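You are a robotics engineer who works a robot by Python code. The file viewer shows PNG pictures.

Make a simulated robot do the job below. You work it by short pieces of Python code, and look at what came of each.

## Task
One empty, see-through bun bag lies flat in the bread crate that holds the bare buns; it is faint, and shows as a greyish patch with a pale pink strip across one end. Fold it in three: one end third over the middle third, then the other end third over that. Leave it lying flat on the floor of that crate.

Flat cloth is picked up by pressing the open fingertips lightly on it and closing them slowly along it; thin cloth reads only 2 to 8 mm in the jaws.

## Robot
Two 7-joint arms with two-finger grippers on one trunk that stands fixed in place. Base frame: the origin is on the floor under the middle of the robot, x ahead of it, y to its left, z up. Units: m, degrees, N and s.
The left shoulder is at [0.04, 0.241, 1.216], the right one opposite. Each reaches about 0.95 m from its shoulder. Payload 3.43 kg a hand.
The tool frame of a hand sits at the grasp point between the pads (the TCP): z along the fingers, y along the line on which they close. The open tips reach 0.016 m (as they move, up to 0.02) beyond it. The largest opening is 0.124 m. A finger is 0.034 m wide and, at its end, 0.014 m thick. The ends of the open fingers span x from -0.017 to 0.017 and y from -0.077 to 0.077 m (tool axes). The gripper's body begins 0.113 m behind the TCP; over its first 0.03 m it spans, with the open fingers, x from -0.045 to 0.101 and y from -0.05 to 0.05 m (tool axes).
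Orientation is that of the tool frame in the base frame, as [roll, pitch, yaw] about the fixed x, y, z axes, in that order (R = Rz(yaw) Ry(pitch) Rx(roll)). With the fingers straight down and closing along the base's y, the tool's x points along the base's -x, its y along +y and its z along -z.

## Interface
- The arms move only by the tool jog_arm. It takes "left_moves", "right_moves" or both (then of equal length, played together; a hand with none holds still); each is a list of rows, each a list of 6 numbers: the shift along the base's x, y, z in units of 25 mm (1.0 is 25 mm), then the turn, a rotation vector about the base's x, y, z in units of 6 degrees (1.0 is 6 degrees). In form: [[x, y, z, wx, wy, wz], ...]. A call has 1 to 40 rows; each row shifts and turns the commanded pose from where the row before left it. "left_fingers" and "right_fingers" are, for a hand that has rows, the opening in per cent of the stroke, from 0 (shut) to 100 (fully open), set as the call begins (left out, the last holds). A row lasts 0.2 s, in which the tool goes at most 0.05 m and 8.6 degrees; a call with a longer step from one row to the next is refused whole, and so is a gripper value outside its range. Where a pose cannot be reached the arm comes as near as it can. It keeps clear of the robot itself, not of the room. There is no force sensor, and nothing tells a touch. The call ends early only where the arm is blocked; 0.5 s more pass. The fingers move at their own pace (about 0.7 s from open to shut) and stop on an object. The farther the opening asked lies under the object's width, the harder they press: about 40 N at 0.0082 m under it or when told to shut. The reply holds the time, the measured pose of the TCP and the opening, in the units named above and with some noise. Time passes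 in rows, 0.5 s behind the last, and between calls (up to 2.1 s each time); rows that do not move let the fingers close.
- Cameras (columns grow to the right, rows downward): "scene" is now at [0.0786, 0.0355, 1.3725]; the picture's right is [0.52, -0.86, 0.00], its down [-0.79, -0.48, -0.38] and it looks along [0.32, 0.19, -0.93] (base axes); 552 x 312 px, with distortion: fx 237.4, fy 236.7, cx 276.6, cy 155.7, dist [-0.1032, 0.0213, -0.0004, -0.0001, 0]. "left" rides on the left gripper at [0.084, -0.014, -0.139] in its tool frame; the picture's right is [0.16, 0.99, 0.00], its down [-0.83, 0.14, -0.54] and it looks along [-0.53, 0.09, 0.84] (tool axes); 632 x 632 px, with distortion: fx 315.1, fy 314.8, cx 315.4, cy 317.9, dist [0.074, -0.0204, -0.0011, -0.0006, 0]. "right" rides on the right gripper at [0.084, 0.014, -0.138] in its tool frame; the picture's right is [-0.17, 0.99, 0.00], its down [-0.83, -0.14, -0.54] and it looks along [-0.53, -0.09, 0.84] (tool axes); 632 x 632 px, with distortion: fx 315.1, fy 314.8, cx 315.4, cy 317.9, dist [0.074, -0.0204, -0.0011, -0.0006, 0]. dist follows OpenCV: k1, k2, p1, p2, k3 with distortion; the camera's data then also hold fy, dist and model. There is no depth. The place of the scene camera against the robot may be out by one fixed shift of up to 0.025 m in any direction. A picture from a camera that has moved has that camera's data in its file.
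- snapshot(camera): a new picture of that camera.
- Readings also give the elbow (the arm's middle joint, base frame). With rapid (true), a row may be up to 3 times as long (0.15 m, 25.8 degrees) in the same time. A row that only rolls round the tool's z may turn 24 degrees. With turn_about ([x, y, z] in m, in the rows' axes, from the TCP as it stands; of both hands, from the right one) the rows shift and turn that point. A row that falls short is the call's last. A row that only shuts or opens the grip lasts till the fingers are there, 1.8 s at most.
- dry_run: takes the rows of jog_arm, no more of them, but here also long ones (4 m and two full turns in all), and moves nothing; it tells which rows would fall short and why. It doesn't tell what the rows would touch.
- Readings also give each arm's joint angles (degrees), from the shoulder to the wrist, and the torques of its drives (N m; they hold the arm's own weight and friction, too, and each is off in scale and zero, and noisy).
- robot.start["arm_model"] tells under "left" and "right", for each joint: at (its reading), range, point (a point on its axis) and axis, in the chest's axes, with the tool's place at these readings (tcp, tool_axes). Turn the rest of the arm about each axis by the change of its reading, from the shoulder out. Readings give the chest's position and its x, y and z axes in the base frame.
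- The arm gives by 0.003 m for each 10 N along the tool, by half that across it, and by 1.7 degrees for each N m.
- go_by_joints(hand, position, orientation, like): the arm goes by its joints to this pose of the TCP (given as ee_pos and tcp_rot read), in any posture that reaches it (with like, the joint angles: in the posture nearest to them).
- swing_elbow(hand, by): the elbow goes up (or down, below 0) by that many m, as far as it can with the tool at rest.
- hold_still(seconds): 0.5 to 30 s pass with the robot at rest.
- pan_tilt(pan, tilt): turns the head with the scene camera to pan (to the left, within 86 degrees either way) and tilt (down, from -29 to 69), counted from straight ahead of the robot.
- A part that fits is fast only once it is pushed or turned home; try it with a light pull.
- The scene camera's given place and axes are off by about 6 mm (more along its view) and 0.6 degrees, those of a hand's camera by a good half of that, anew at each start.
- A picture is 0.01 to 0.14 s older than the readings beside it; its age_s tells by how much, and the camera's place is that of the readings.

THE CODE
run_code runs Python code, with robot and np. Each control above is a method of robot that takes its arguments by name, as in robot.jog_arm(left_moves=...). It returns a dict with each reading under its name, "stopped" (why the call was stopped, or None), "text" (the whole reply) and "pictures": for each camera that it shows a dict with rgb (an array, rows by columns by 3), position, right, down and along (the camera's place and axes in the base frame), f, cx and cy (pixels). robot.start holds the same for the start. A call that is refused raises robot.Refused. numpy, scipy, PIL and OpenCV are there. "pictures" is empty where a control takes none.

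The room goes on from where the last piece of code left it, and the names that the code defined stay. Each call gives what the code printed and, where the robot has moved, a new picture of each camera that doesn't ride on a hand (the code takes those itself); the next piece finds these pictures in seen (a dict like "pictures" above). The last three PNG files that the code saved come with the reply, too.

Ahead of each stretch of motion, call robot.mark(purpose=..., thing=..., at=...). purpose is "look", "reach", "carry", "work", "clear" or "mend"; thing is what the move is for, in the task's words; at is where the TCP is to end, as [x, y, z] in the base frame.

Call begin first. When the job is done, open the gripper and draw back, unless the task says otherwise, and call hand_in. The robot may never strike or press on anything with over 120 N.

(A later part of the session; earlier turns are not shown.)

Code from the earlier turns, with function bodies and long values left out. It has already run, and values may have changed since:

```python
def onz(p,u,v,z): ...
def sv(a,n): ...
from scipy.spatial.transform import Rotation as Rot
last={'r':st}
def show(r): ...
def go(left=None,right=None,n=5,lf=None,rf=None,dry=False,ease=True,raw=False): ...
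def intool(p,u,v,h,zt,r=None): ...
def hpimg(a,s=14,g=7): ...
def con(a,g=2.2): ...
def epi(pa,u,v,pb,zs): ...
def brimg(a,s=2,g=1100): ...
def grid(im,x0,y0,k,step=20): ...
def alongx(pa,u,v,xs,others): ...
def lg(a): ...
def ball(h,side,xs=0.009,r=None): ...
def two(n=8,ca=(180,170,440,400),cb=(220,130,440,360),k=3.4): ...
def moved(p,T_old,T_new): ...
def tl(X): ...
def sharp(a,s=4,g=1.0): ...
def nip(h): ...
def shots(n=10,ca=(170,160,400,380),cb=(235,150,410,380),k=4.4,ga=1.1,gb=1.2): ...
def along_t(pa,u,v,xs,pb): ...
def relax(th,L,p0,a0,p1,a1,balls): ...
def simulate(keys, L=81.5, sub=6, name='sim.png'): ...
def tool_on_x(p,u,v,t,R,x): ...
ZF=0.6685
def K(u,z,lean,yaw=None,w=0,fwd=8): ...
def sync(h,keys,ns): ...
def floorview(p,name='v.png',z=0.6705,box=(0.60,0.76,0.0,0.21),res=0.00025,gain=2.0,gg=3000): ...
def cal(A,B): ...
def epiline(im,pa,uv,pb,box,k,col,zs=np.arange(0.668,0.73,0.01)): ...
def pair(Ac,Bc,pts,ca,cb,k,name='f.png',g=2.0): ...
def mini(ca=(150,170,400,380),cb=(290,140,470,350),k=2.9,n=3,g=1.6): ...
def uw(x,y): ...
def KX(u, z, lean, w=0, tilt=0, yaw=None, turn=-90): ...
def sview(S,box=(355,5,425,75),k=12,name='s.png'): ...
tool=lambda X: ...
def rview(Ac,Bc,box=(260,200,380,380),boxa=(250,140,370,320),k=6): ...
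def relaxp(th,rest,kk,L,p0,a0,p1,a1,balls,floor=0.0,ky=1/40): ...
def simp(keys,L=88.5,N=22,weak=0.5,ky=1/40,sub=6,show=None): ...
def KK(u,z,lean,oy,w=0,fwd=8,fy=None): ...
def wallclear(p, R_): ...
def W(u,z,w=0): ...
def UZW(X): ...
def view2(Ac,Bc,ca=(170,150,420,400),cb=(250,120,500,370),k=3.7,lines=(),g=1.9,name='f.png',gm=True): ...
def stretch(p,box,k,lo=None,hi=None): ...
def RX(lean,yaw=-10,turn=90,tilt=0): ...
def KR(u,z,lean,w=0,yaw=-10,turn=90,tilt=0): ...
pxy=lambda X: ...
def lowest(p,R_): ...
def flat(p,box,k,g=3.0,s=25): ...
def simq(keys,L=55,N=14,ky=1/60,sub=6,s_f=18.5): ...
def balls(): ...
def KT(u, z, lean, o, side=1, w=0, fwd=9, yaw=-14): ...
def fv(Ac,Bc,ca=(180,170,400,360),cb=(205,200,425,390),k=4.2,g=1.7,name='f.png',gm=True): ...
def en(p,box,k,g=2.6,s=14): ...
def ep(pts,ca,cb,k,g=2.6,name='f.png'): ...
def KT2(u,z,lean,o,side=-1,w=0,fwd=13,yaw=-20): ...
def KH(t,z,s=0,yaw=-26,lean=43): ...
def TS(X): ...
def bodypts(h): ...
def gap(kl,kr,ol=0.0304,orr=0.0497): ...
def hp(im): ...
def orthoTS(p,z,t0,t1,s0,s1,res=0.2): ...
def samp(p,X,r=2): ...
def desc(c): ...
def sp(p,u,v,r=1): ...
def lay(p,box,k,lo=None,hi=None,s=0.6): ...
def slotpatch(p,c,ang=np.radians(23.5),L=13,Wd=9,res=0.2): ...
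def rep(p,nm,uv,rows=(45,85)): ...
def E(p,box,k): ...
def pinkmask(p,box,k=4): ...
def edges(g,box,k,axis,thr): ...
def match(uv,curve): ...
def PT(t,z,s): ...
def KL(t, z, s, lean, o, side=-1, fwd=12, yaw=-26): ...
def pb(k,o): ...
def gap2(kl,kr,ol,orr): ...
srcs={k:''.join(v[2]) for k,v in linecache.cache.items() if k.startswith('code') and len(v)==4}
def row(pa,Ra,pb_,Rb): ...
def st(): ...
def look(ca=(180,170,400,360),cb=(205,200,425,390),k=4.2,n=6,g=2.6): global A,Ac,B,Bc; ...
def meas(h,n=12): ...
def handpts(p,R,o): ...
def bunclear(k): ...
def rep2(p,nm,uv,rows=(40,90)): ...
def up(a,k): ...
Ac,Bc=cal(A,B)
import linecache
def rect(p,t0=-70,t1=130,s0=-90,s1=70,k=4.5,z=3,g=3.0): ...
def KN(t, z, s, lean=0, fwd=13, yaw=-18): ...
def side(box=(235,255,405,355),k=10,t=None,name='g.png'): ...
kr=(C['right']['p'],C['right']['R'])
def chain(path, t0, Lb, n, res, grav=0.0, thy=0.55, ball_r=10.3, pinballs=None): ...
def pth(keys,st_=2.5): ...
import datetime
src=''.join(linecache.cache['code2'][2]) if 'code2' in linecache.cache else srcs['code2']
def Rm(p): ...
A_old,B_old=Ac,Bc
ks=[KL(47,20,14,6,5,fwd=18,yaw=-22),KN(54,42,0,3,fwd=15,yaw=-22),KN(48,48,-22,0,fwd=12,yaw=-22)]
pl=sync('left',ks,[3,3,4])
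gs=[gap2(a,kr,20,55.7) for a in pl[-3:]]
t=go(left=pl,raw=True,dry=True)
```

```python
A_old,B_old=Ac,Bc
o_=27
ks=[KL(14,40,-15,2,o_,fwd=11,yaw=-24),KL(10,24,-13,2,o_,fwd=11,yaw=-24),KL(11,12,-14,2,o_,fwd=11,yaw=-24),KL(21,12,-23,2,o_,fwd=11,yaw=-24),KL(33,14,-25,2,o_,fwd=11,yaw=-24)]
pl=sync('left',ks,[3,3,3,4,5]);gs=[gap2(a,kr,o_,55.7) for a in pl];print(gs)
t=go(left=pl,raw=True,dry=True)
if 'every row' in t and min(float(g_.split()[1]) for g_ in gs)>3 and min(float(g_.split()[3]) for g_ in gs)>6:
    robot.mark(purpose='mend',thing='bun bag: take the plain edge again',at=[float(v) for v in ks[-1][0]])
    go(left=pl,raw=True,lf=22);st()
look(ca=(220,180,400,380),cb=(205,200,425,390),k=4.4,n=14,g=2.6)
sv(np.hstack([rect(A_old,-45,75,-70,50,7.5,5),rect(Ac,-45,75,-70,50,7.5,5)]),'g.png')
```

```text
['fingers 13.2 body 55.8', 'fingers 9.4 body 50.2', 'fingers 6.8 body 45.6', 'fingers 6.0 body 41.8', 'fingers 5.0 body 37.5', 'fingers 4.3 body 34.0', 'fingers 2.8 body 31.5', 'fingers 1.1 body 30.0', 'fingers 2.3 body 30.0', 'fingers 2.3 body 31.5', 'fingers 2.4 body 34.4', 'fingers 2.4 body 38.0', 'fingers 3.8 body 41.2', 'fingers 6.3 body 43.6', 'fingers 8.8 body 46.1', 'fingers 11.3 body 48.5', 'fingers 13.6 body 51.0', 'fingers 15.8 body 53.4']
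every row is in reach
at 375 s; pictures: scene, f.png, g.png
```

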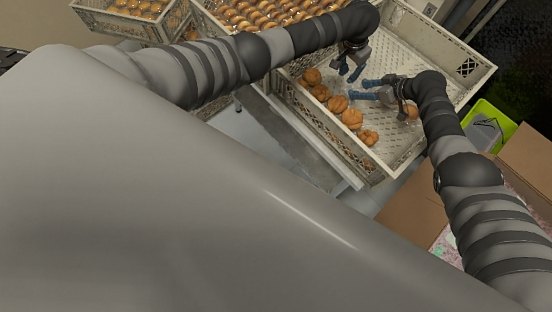

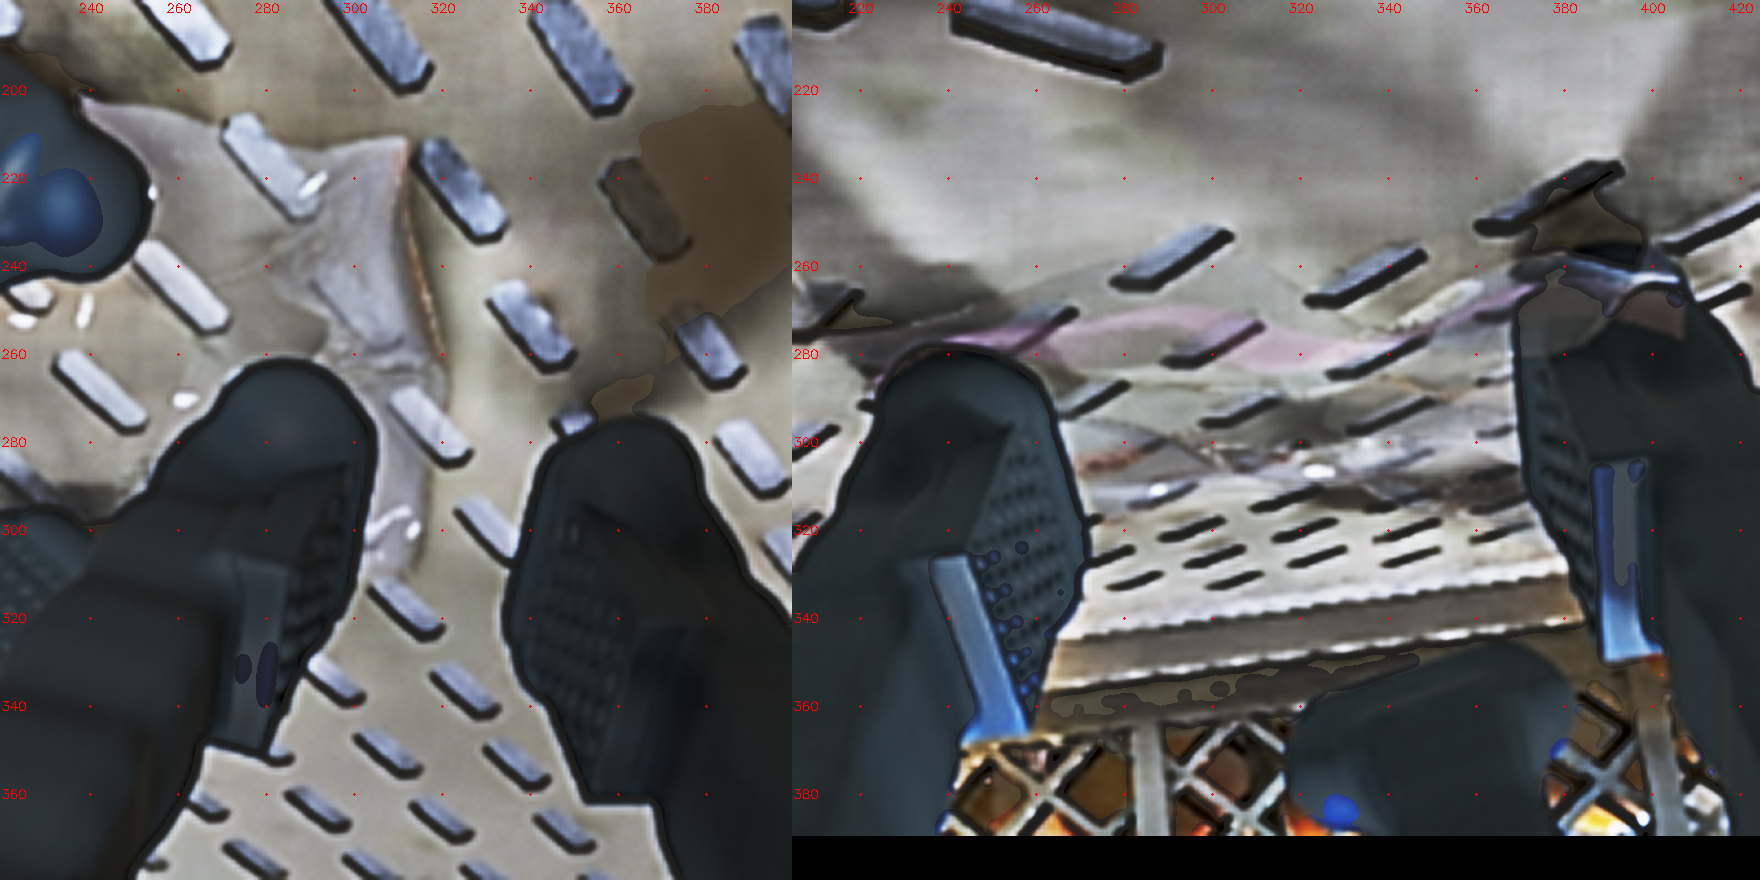

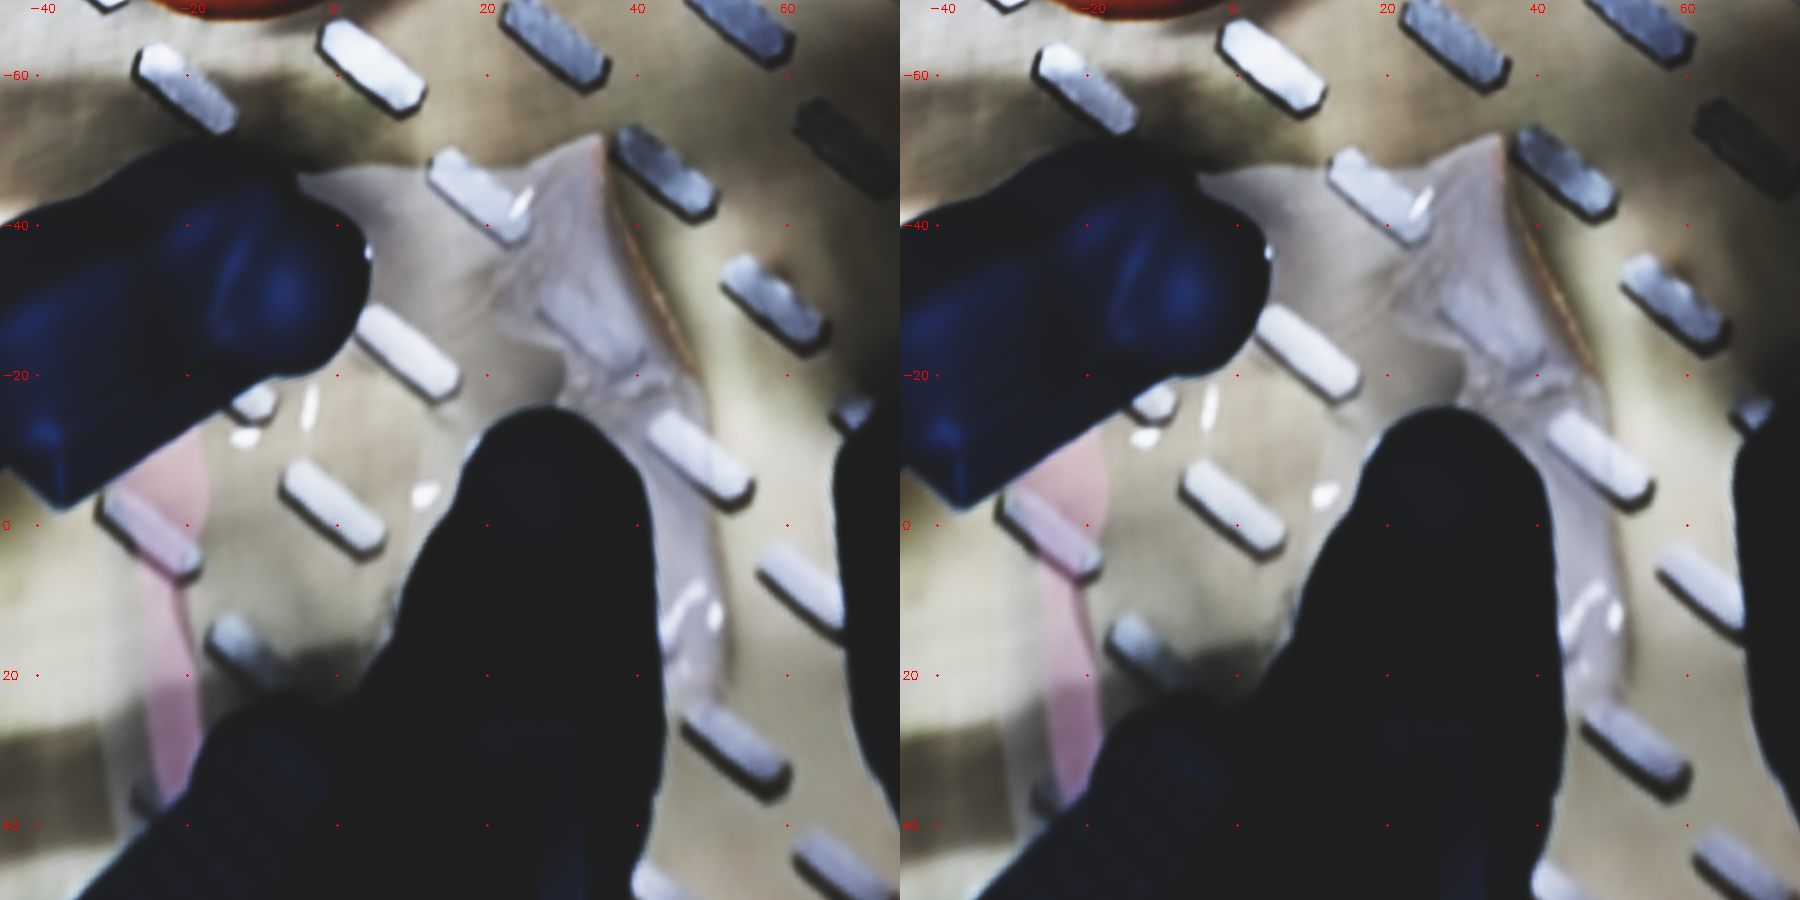

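```python
r=last['r'];kr=(np.array(r['right_ee_pos']),Rot.from_euler('xyz',r['right_tcp_rot'],degrees=True))
ks=[KL(15,40,-12,2,o_,fwd=11,yaw=-24),KL(12,24,-9,2,o_,fwd=11,yaw=-24),KL(13,12,-10,2,o_,fwd=11,yaw=-24),KL(22,12,-19,2,o_,fwd=11,yaw=-24),KL(33,14,-24,2,o_,fwd=11,yaw=-24)]
pl=sync('left',ks,[3,3,3,4,5]);gs=[gap2(a,kr,o_,55.7) for a in pl];print([g_.split()[1] for g_ in gs])
t=go(left=pl,raw=True,dry=True)
if 'every row' in t and min(float(g_.split()[1]) for g_ in gs)>3 and min(float(g_.split()[3]) for g_ in gs)>6:
    robot.mark(purpose='mend',thing='bun bag: take the plain edge again',at=[float(v) for v in ks[-1][0]])
    go(left=pl,raw=True,lf=22);st()
    look(ca=(220,180,400,380),cb=(205,200,425,390),k=4.4,n=14,g=2.6)
    sv(np.hstack([rect(A_old,-45,75,-70,50,7.5,5),rect(Ac,-45,75,-70,50,7.5,5)]),'g.png')
```

```text
['9.8', '8.2', '8.2', '8.6', '8.0', '7.3', '5.9', '4.5', '4.5', '4.0', '3.1', '1.7', '4.5', '6.4', '8.4', '10.6', '12.7', '14.6']
every row is in reach
at 375 s; pictures: scene
```

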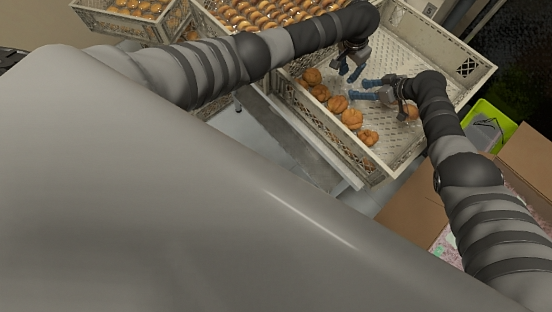

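```python
_sp=np.array([(np.cos(a)*np.cos(b),np.sin(a)*np.cos(b),np.sin(b)) for a in np.linspace(0,2*np.pi,14,endpoint=False) for b in np.linspace(-1.3,1.3,7)])*0.0098
def fpts(p,R,o):
    f=[(x*(1 if z>-0.019 else 0.78),s*(o/2+y),z) for s in(-1,1) for x in np.linspace(-0.018,0.018,9) for y in(0,0.009,0.019) for z in np.arange(0.003,-0.114,-0.004)]
    c=[_sp+[x,s*(o/2+0.0093),0.009] for s in(-1,1) for x in(-0.009,-0.003,0.003,0.009)]
    return np.array(p)+R.apply(np.vstack([np.array(f)]+c))
from scipy.spatial import cKDTree
def gap3(kl,kr,ol,orr):
    return round(float(cKDTree(fpts(*kl,ol/1000)).query(fpts(*kr,orr/1000))[0].min()*1000),1),float(gap2(kl,kr,ol,orr).split()[3])
gs=np.array([gap3(a,kr,o_,55.7) for a in pl]);print(gs[:,0],gs[:,1].min())
if gs[:,0].min()>3.5 and gs[:,1].min()>6:
    robot.mark(purpose='mend',thing='bun bag: take the plain edge again',at=[float(v) for v in ks[-1][0]])
    go(left=pl,raw=True,lf=22);st()
    look(ca=(220,180,400,380),cb=(205,200,425,390),k=4.4,n=14,g=2.6)
    sv(np.hstack([rect(A_old,-45,75,-70,50,7.5,5),rect(Ac,-45,75,-70,50,7.5,5)]),'g.png')
```

```text
[17.  14.6 12.1  9.3  7.9  6.8  5.9  5.2  4.7  5.3  5.3  6.2  8.  10.1
 12.3 14.5 16.6 18.6] 30.4
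t 379.3 stopped None
  left [0.6939, 0.1105, 0.6936] err mm [-1.2  1.1 -0.2] rot err [0.3 0.5 0.3] open 0.0274 tau [26.25, 0.22, 5.57, 7.57] q [53.7, 3.3, -49.5, 37.2, 61.5, -82.7, 25.2] elb [0.3475, 0.2388, 1.0144]
[[33.0, 13.8, -34.3], [33.6, 17.0, -16.6], [78.9, 15.5, -36.2], [79.5, 18.7, -18.4], [-8.5, 11.6, 31.8], [4.5, 23.9, 29.9], [-18.6, 11.4, -41.8], [-5.7, 23.8, -43.7]]
at 379 s; pictures: scene, f.png, g.png
```

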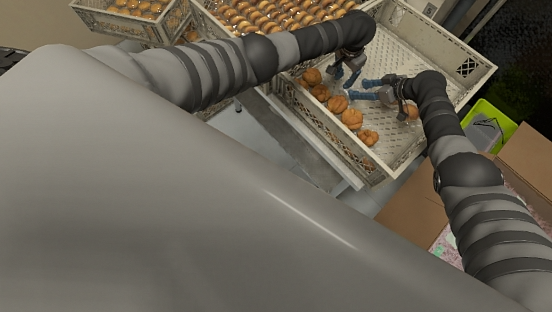

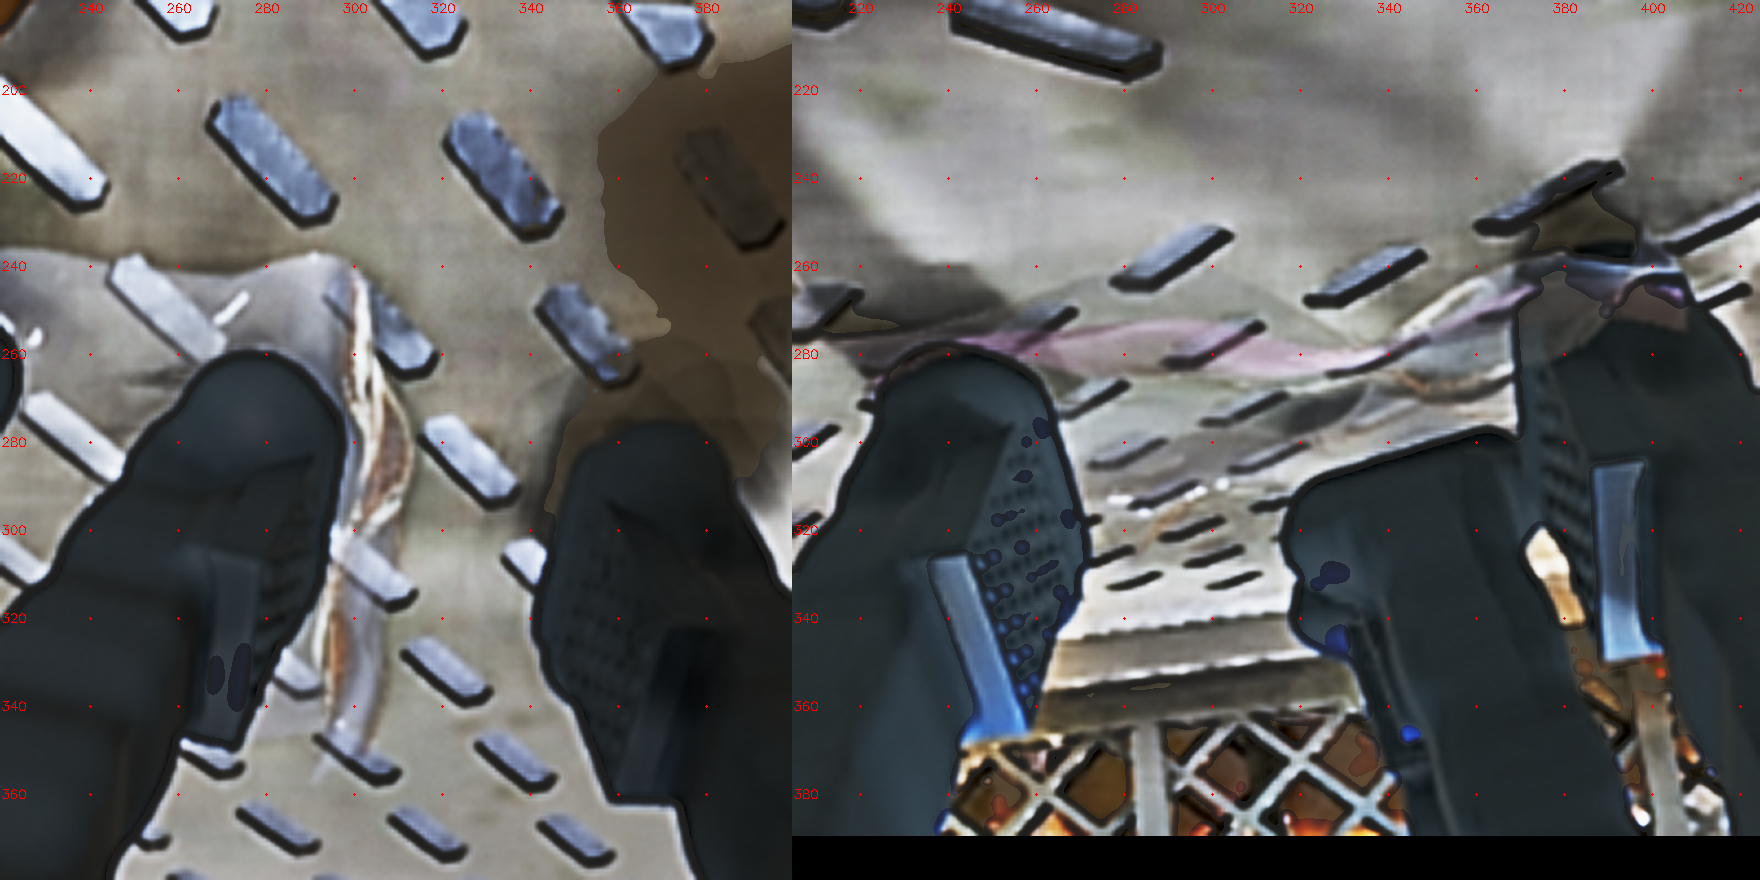

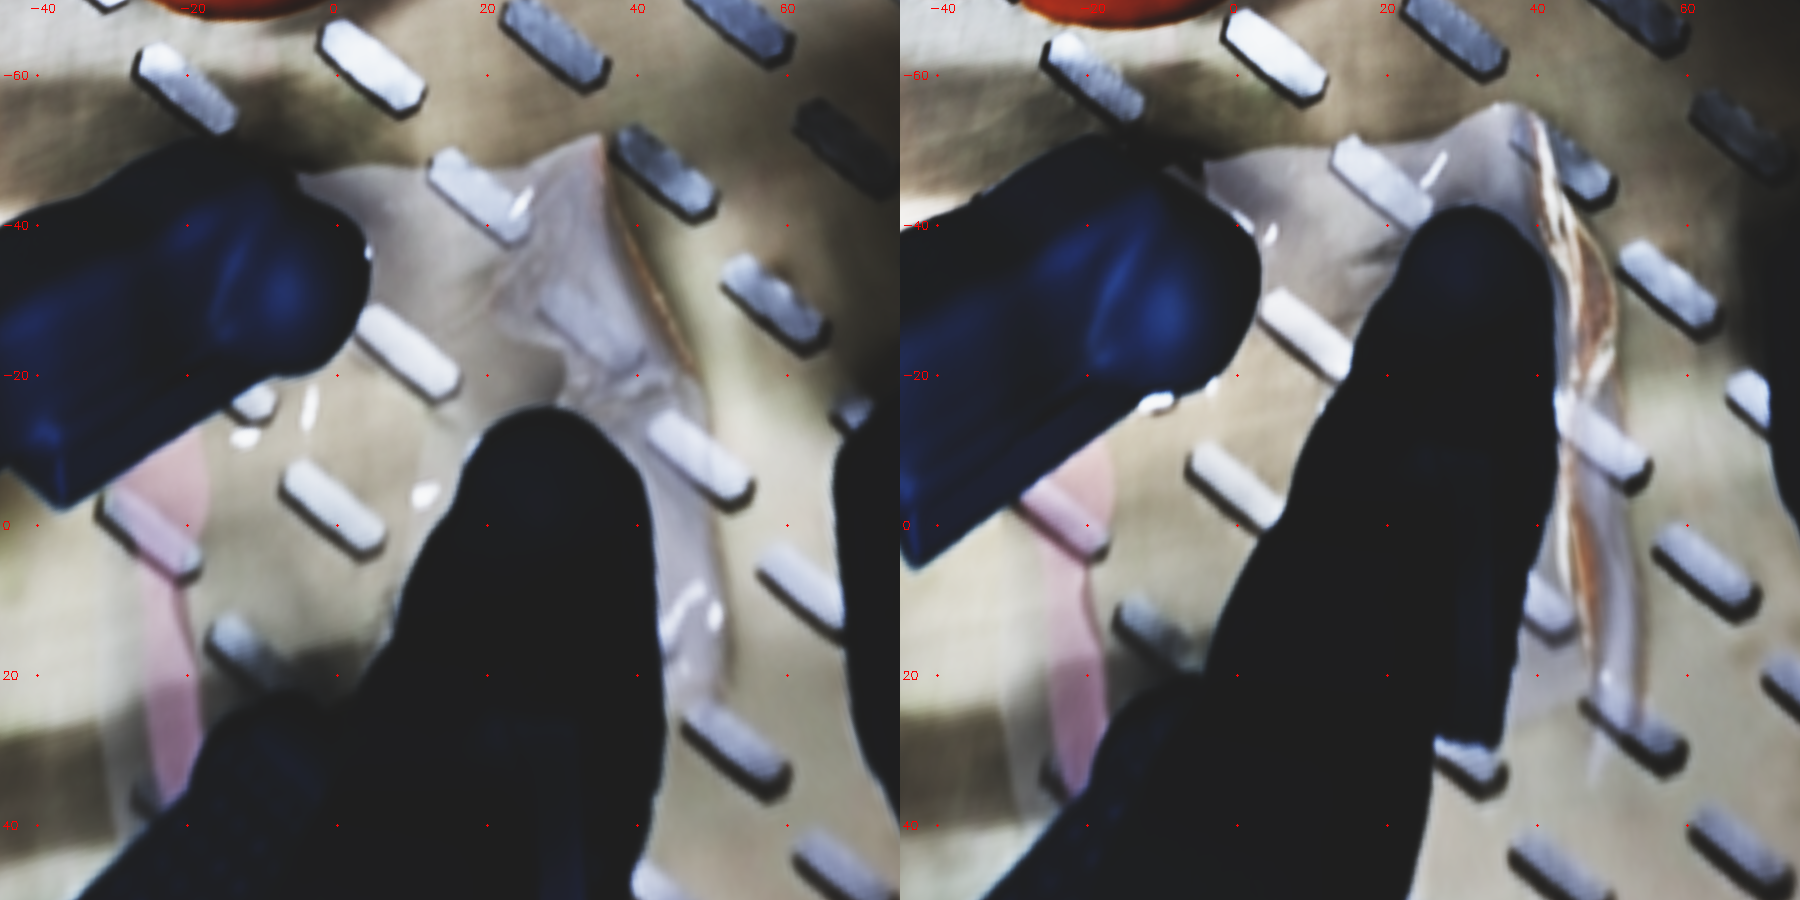

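```python
A_old,B_old=Ac,Bc
ks=[KN(49,19.5,-26,2,fwd=11,yaw=-24),KN(49,19.5,-26,2,fwd=11,yaw=-24)]
robot.mark(purpose='mend',thing='bun bag: take the plain edge again',at=[float(v) for v in ks[-1][0]])
go(left=sync('left',ks,[2,3]),raw=True,lf=0);st()
if last['r']['left_opening']>0.0007:
    k=KN(66,18,-26,3,fwd=11,yaw=-24)
    robot.mark(purpose='mend',thing='bun bag: pull the crumpled plain end out',at=[float(v) for v in k[0]])
    go(left=sync('left',[k],[7]),raw=True);st()
look(ca=(170,180,380,390),cb=(205,200,425,390),k=4.2,n=14,g=2.6)
sv(rect(Ac,-45,95,-70,50,9,5),'g.png')
```

```text
t 380.3 stopped None
  left [0.69, 0.1044, 0.6967] err mm [-1.   0.5 -0.1] rot err [0.3 0.5 0.3] open 0.0015 tau [26.9, -0.84, 5.8, 7.21] q [53.0, 3.7, -49.5, 39.9, 61.6, -84.4, 27.3] elb [0.3447, 0.2412, 1.01]
[[38.7, 17.4, -35.6], [39.3, 20.6, -18.0], [58.8, 18.1, -36.5], [59.4, 21.3, -18.8], [-8.6, 11.6, 31.8], [4.4, 23.9, 29.9], [-18.7, 11.4, -41.8], [-5.8, 23.8, -43.6]]
t 382.3 stopped None
  left [0.6976, 0.1202, 0.6954] err mm [-0.8  1.2  0.1] rot err [0.1 0.4 0.3] open 0.0015 tau [26.73, 1.05, 5.53, 7.29] q [53.8, 3.8, -49.4, 37.3, 60.9, -82.5, 24.9] elb [0.3494, 0.2404, 1.0148]
[[56.4, 15.9, -35.7], [57.0, 19.2, -18.0], [76.5, 16.9, -36.5], [77.1, 20.2, -18.8], [-8.3, 11.6, 31.7], [4.6, 23.9, 30.0], [-18.3, 11.4, -41.8], [-5.4, 23.8, -43.6]]
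at 383 s; pictures: scene, f.png, g.png
```

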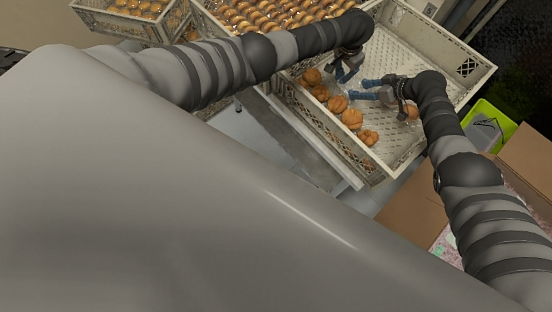

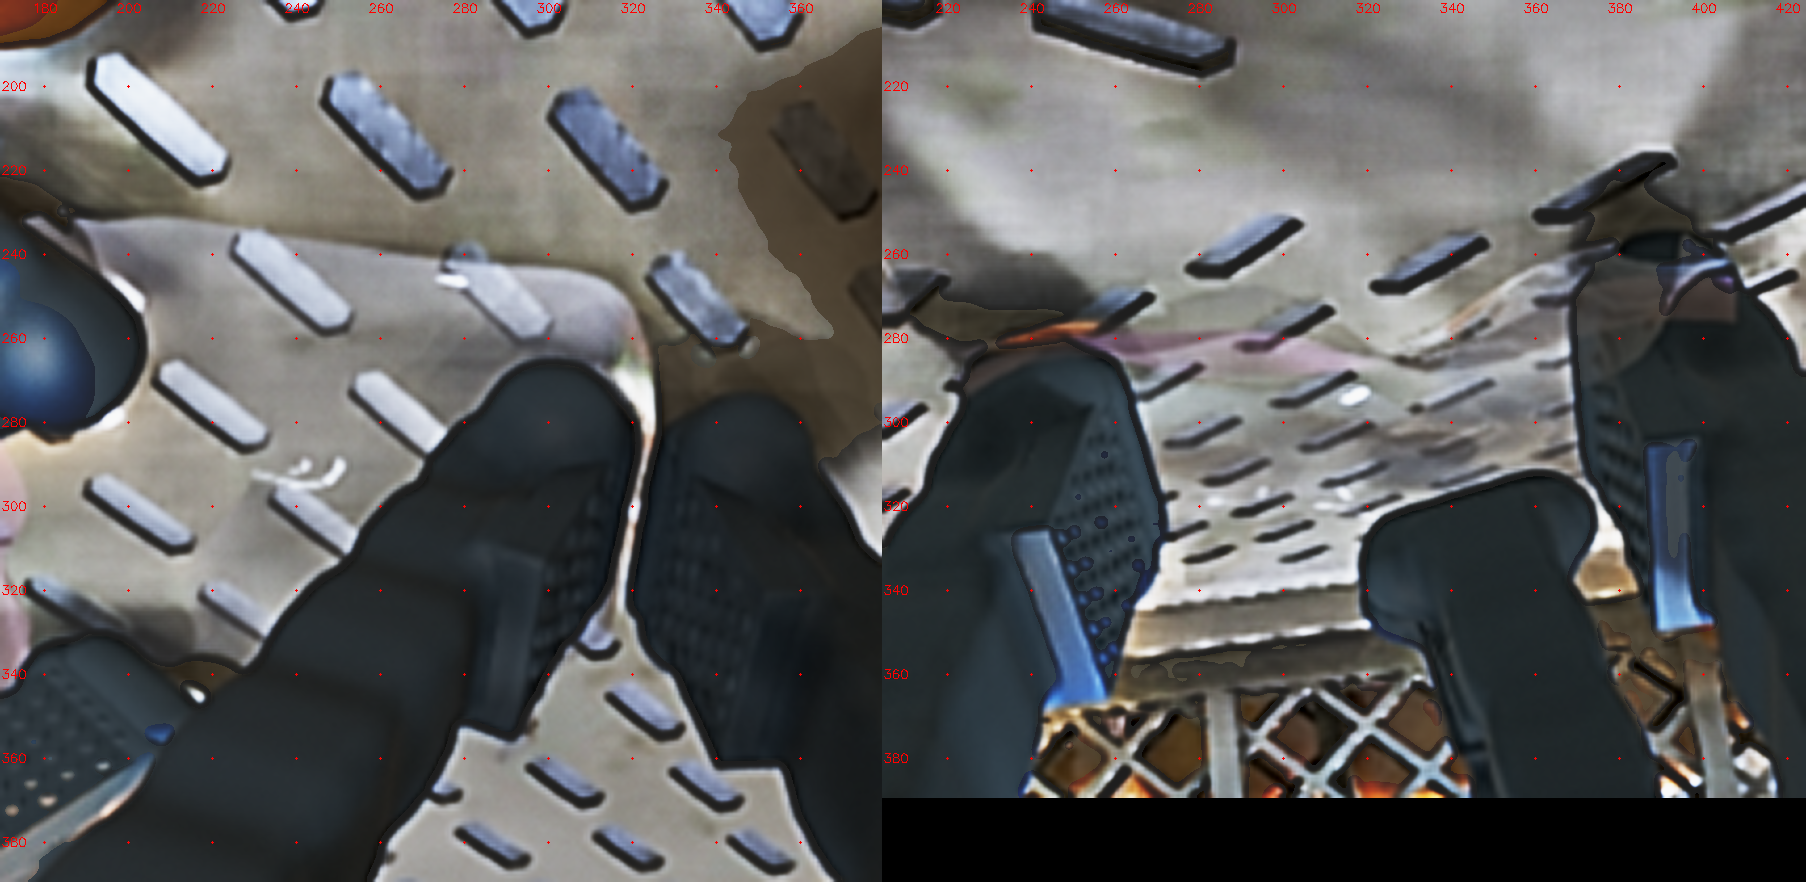

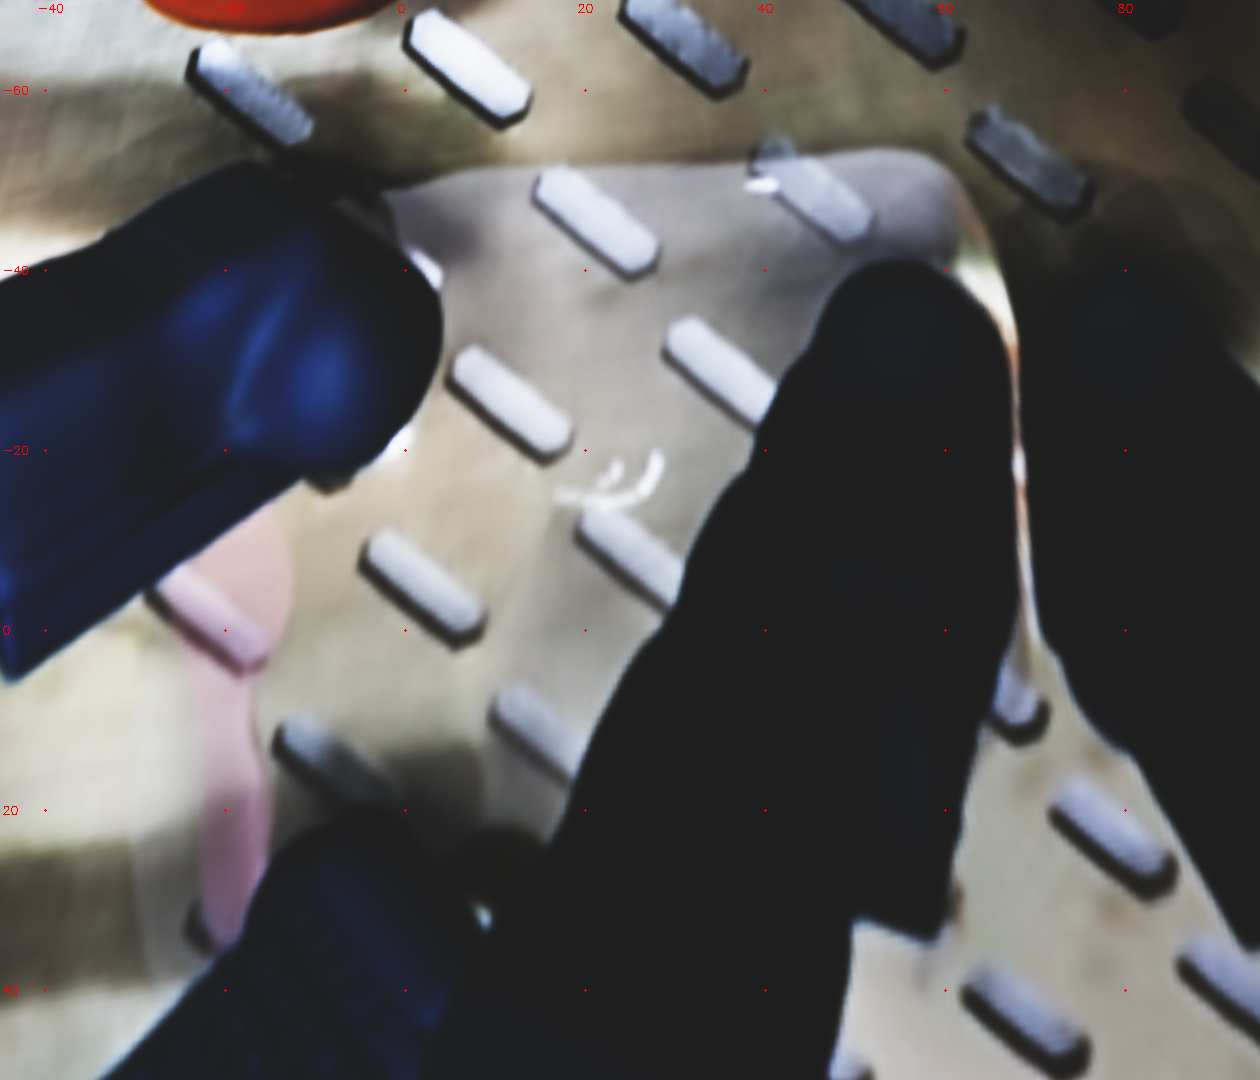

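```python
A_old,B_old=Ac,Bc
k=KN(75,17,-27,4,fwd=11,yaw=-24)
robot.mark(purpose='mend',thing='bun bag: pull the crumpled plain end out',at=[float(v) for v in k[0]])
go(left=sync('left',[k],[6]),raw=True);st()
look(ca=(150,180,370,390),cb=(205,200,425,390),k=4.2,n=14,g=2.6)
sv(np.hstack([rect(A_old,-45,95,-70,50,6.5,5),rect(Ac,-45,95,-70,50,6.5,5)]),'g.png');side(t=60,name='b.png')
```

```text
t 384.8 stopped None
  left [0.7015, 0.1273, 0.6949] err mm [ 0.1 -0.1  0.6] rot err [0.2 0.3 0.4] open 0.0015 tau [26.94, 2.82, 5.01, 6.7] q [54.1, 3.9, -49.7, 36.5, 60.1, -82.0, 24.4] elb [0.3496, 0.2411, 1.0175]
[[64.8, 15.2, -35.3], [65.2, 18.5, -17.7], [84.7, 16.6, -36.2], [85.2, 19.9, -18.5], [-9.1, 12.2, 32.1], [3.8, 24.6, 30.3], [-19.5, 12.1, -41.4], [-6.5, 24.5, -43.3]]
at 385 s; pictures: scene, f.png, g.png, b.png
```

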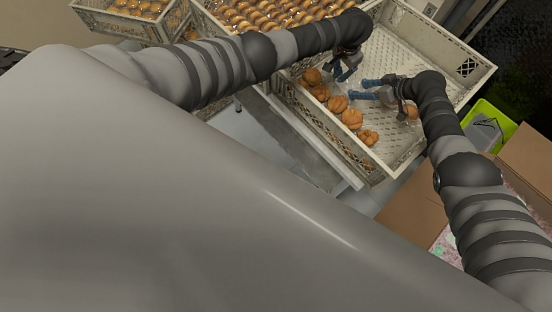

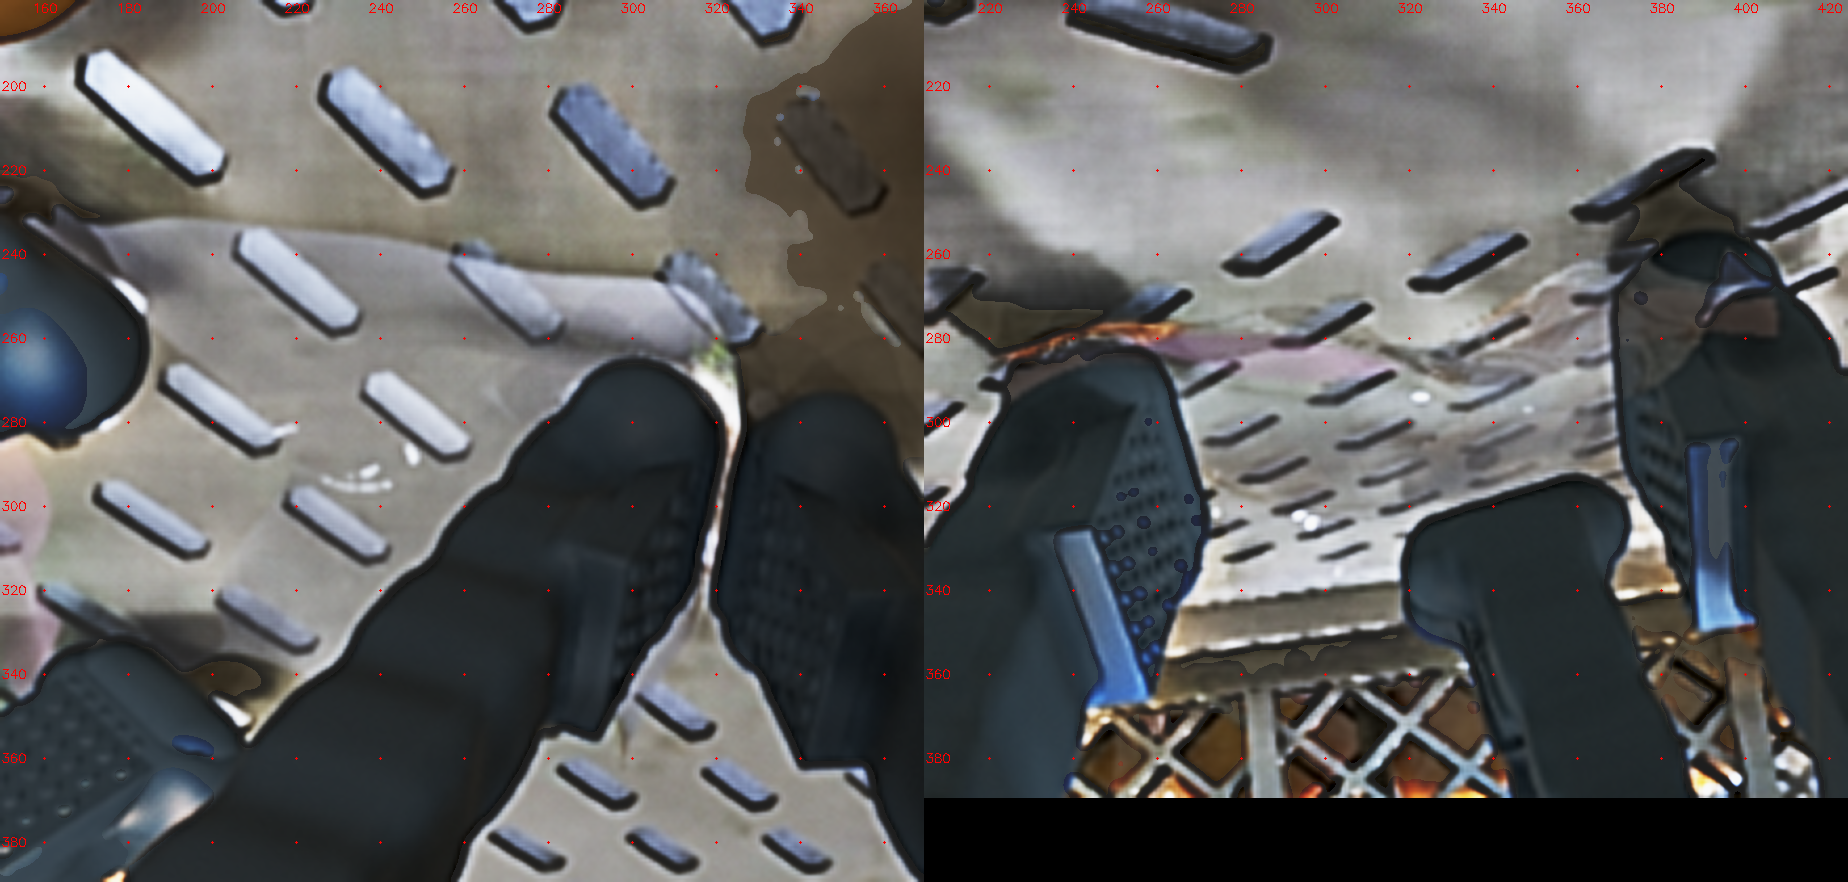

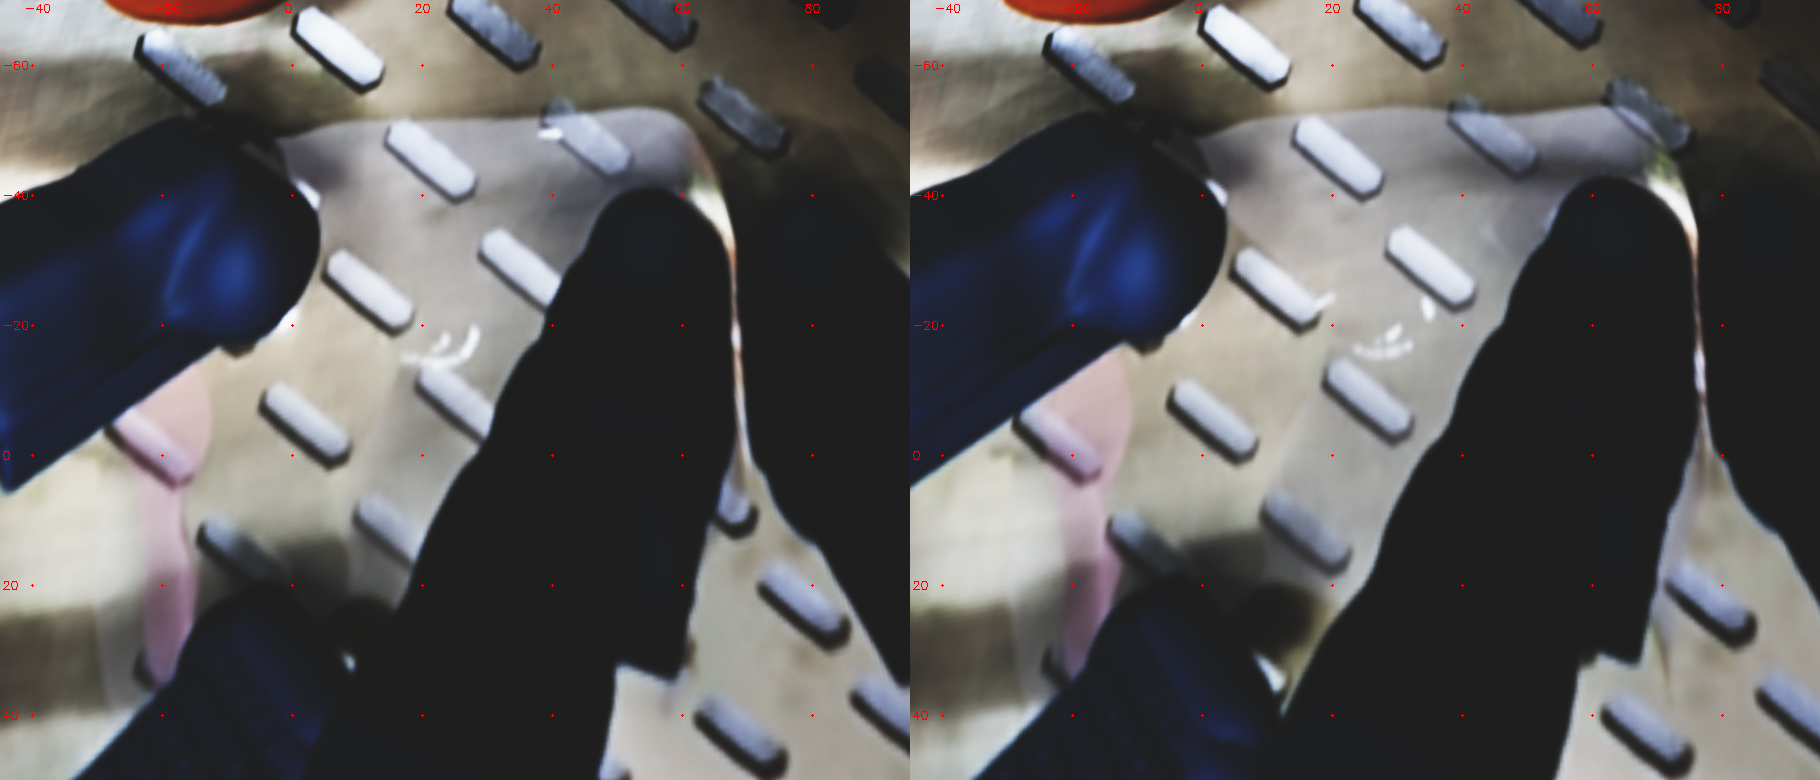

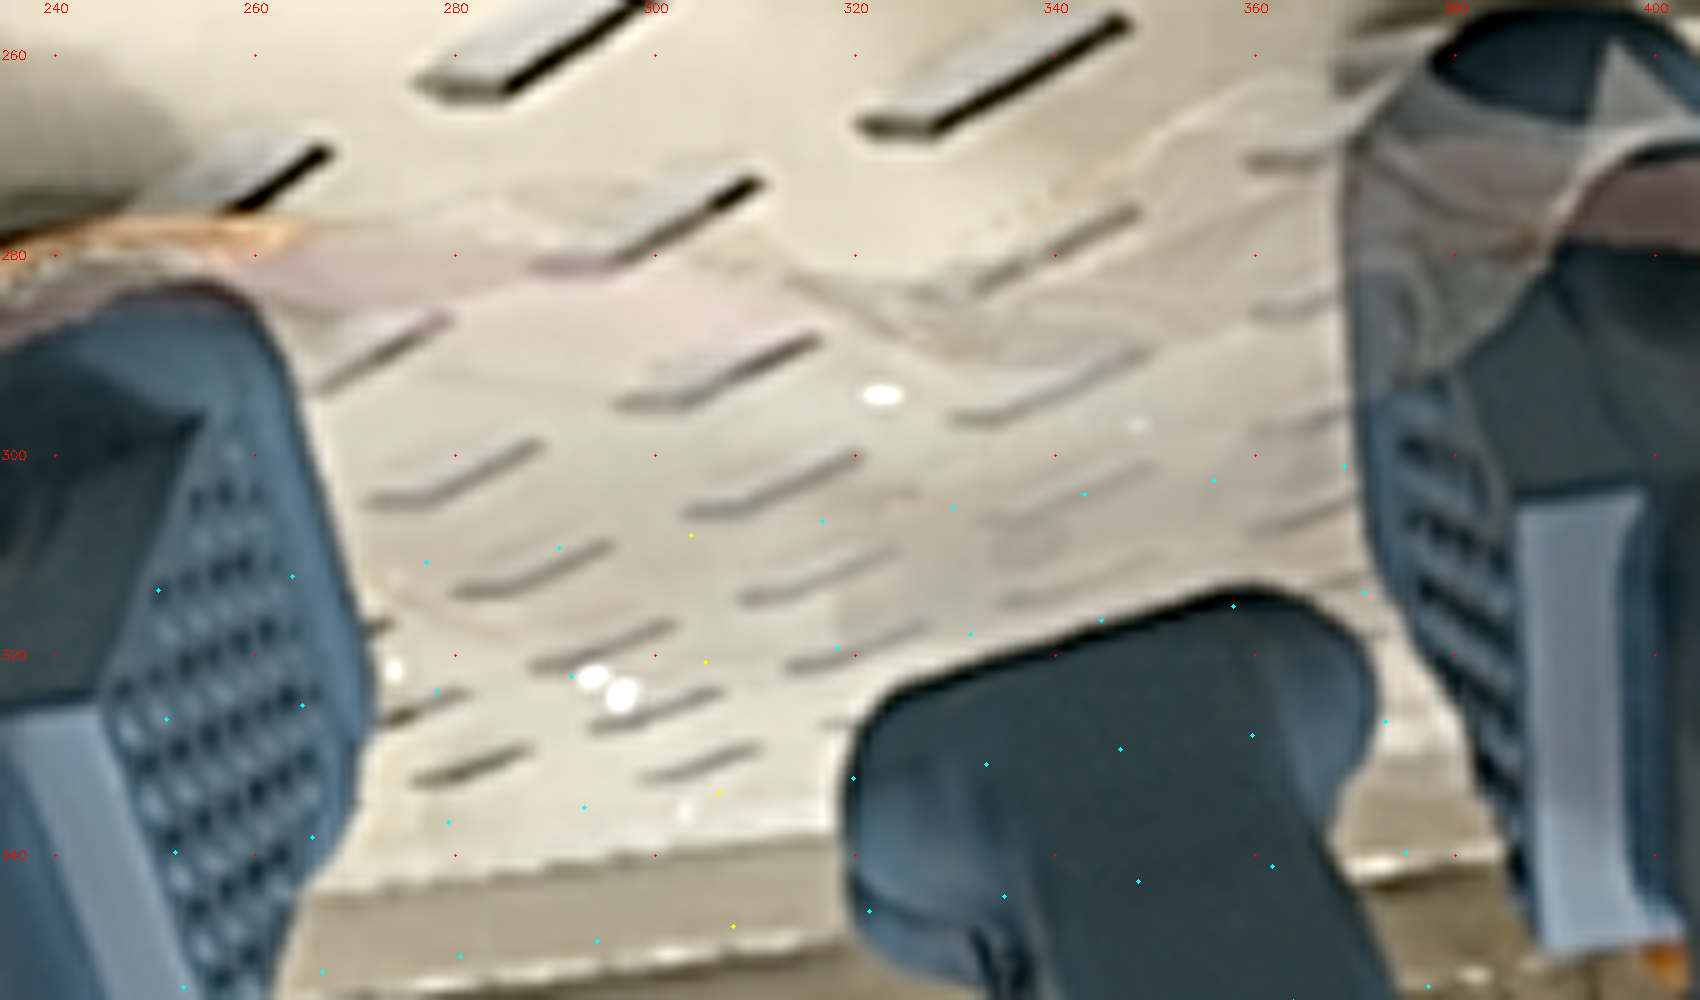

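```python
A_old,B_old=Ac,Bc
k0=KN(71,17.5,-27,4,fwd=11,yaw=-24)
robot.mark(purpose='mend',thing='bun bag: move the grip to the far side of the plain edge',at=[float(v) for v in KN(67,19,2,3,fwd=15,yaw=-24)[0]])
go(left=sync('left',[k0],[2]),raw=True)
ks=[KN(70,19,-25,4,fwd=11,yaw=-24),KN(67,19,2,3,fwd=15,yaw=-24)]
pl=sync('left',ks,[3,7])
t=go(left=pl,raw=True,dry=True)
if 'every row' in t:
    go(left=pl,raw=True,lf=18);st()
look(ca=(170,160,390,380),cb=(205,200,425,390),k=4.2,n=14,g=2.6)
sv(np.hstack([rect(A_old,-45,95,-70,50,6.5,5),rect(Ac,-45,95,-70,50,6.5,5)]),'g.png');side(t=65,name='b.png')
```

```text
t 385.8 stopped None
  left [0.6987, 0.1249, 0.6951] err mm [-0.9  1.1  0.3] rot err [0.4 0.5 0.3] open 0.0015 tau [26.64, 0.45, 5.61, 7.34] q [53.9, 3.8, -49.8, 37.1, 59.9, -82.5, 25.2] elb [0.3472, 0.244, 1.0179]
every row is in reach
t 388.9 stopped None
  left [0.7219, 0.1089, 0.6979] err mm [-1.5  1.   1.7] rot err [0.2 0.3 0.5] open 0.0222 tau [26.92, -0.3, 4.95, 7.37] q [56.5, 0.5, -49.3, 29.0, 58.5, -73.8, 19.2] elb [0.3527, 0.2235, 1.0312]
[[46.6, 17.3, -7.7], [47.1, 21.9, 9.7], [87.3, 19.5, -9.5], [87.9, 24.1, 7.9], [-7.4, 11.4, 32.3], [5.6, 23.7, 30.5], [-17.6, 11.2, -41.2], [-4.6, 23.6, -43.1]]
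at 389 s; pictures: scene, f.png, g.png, b.png
```

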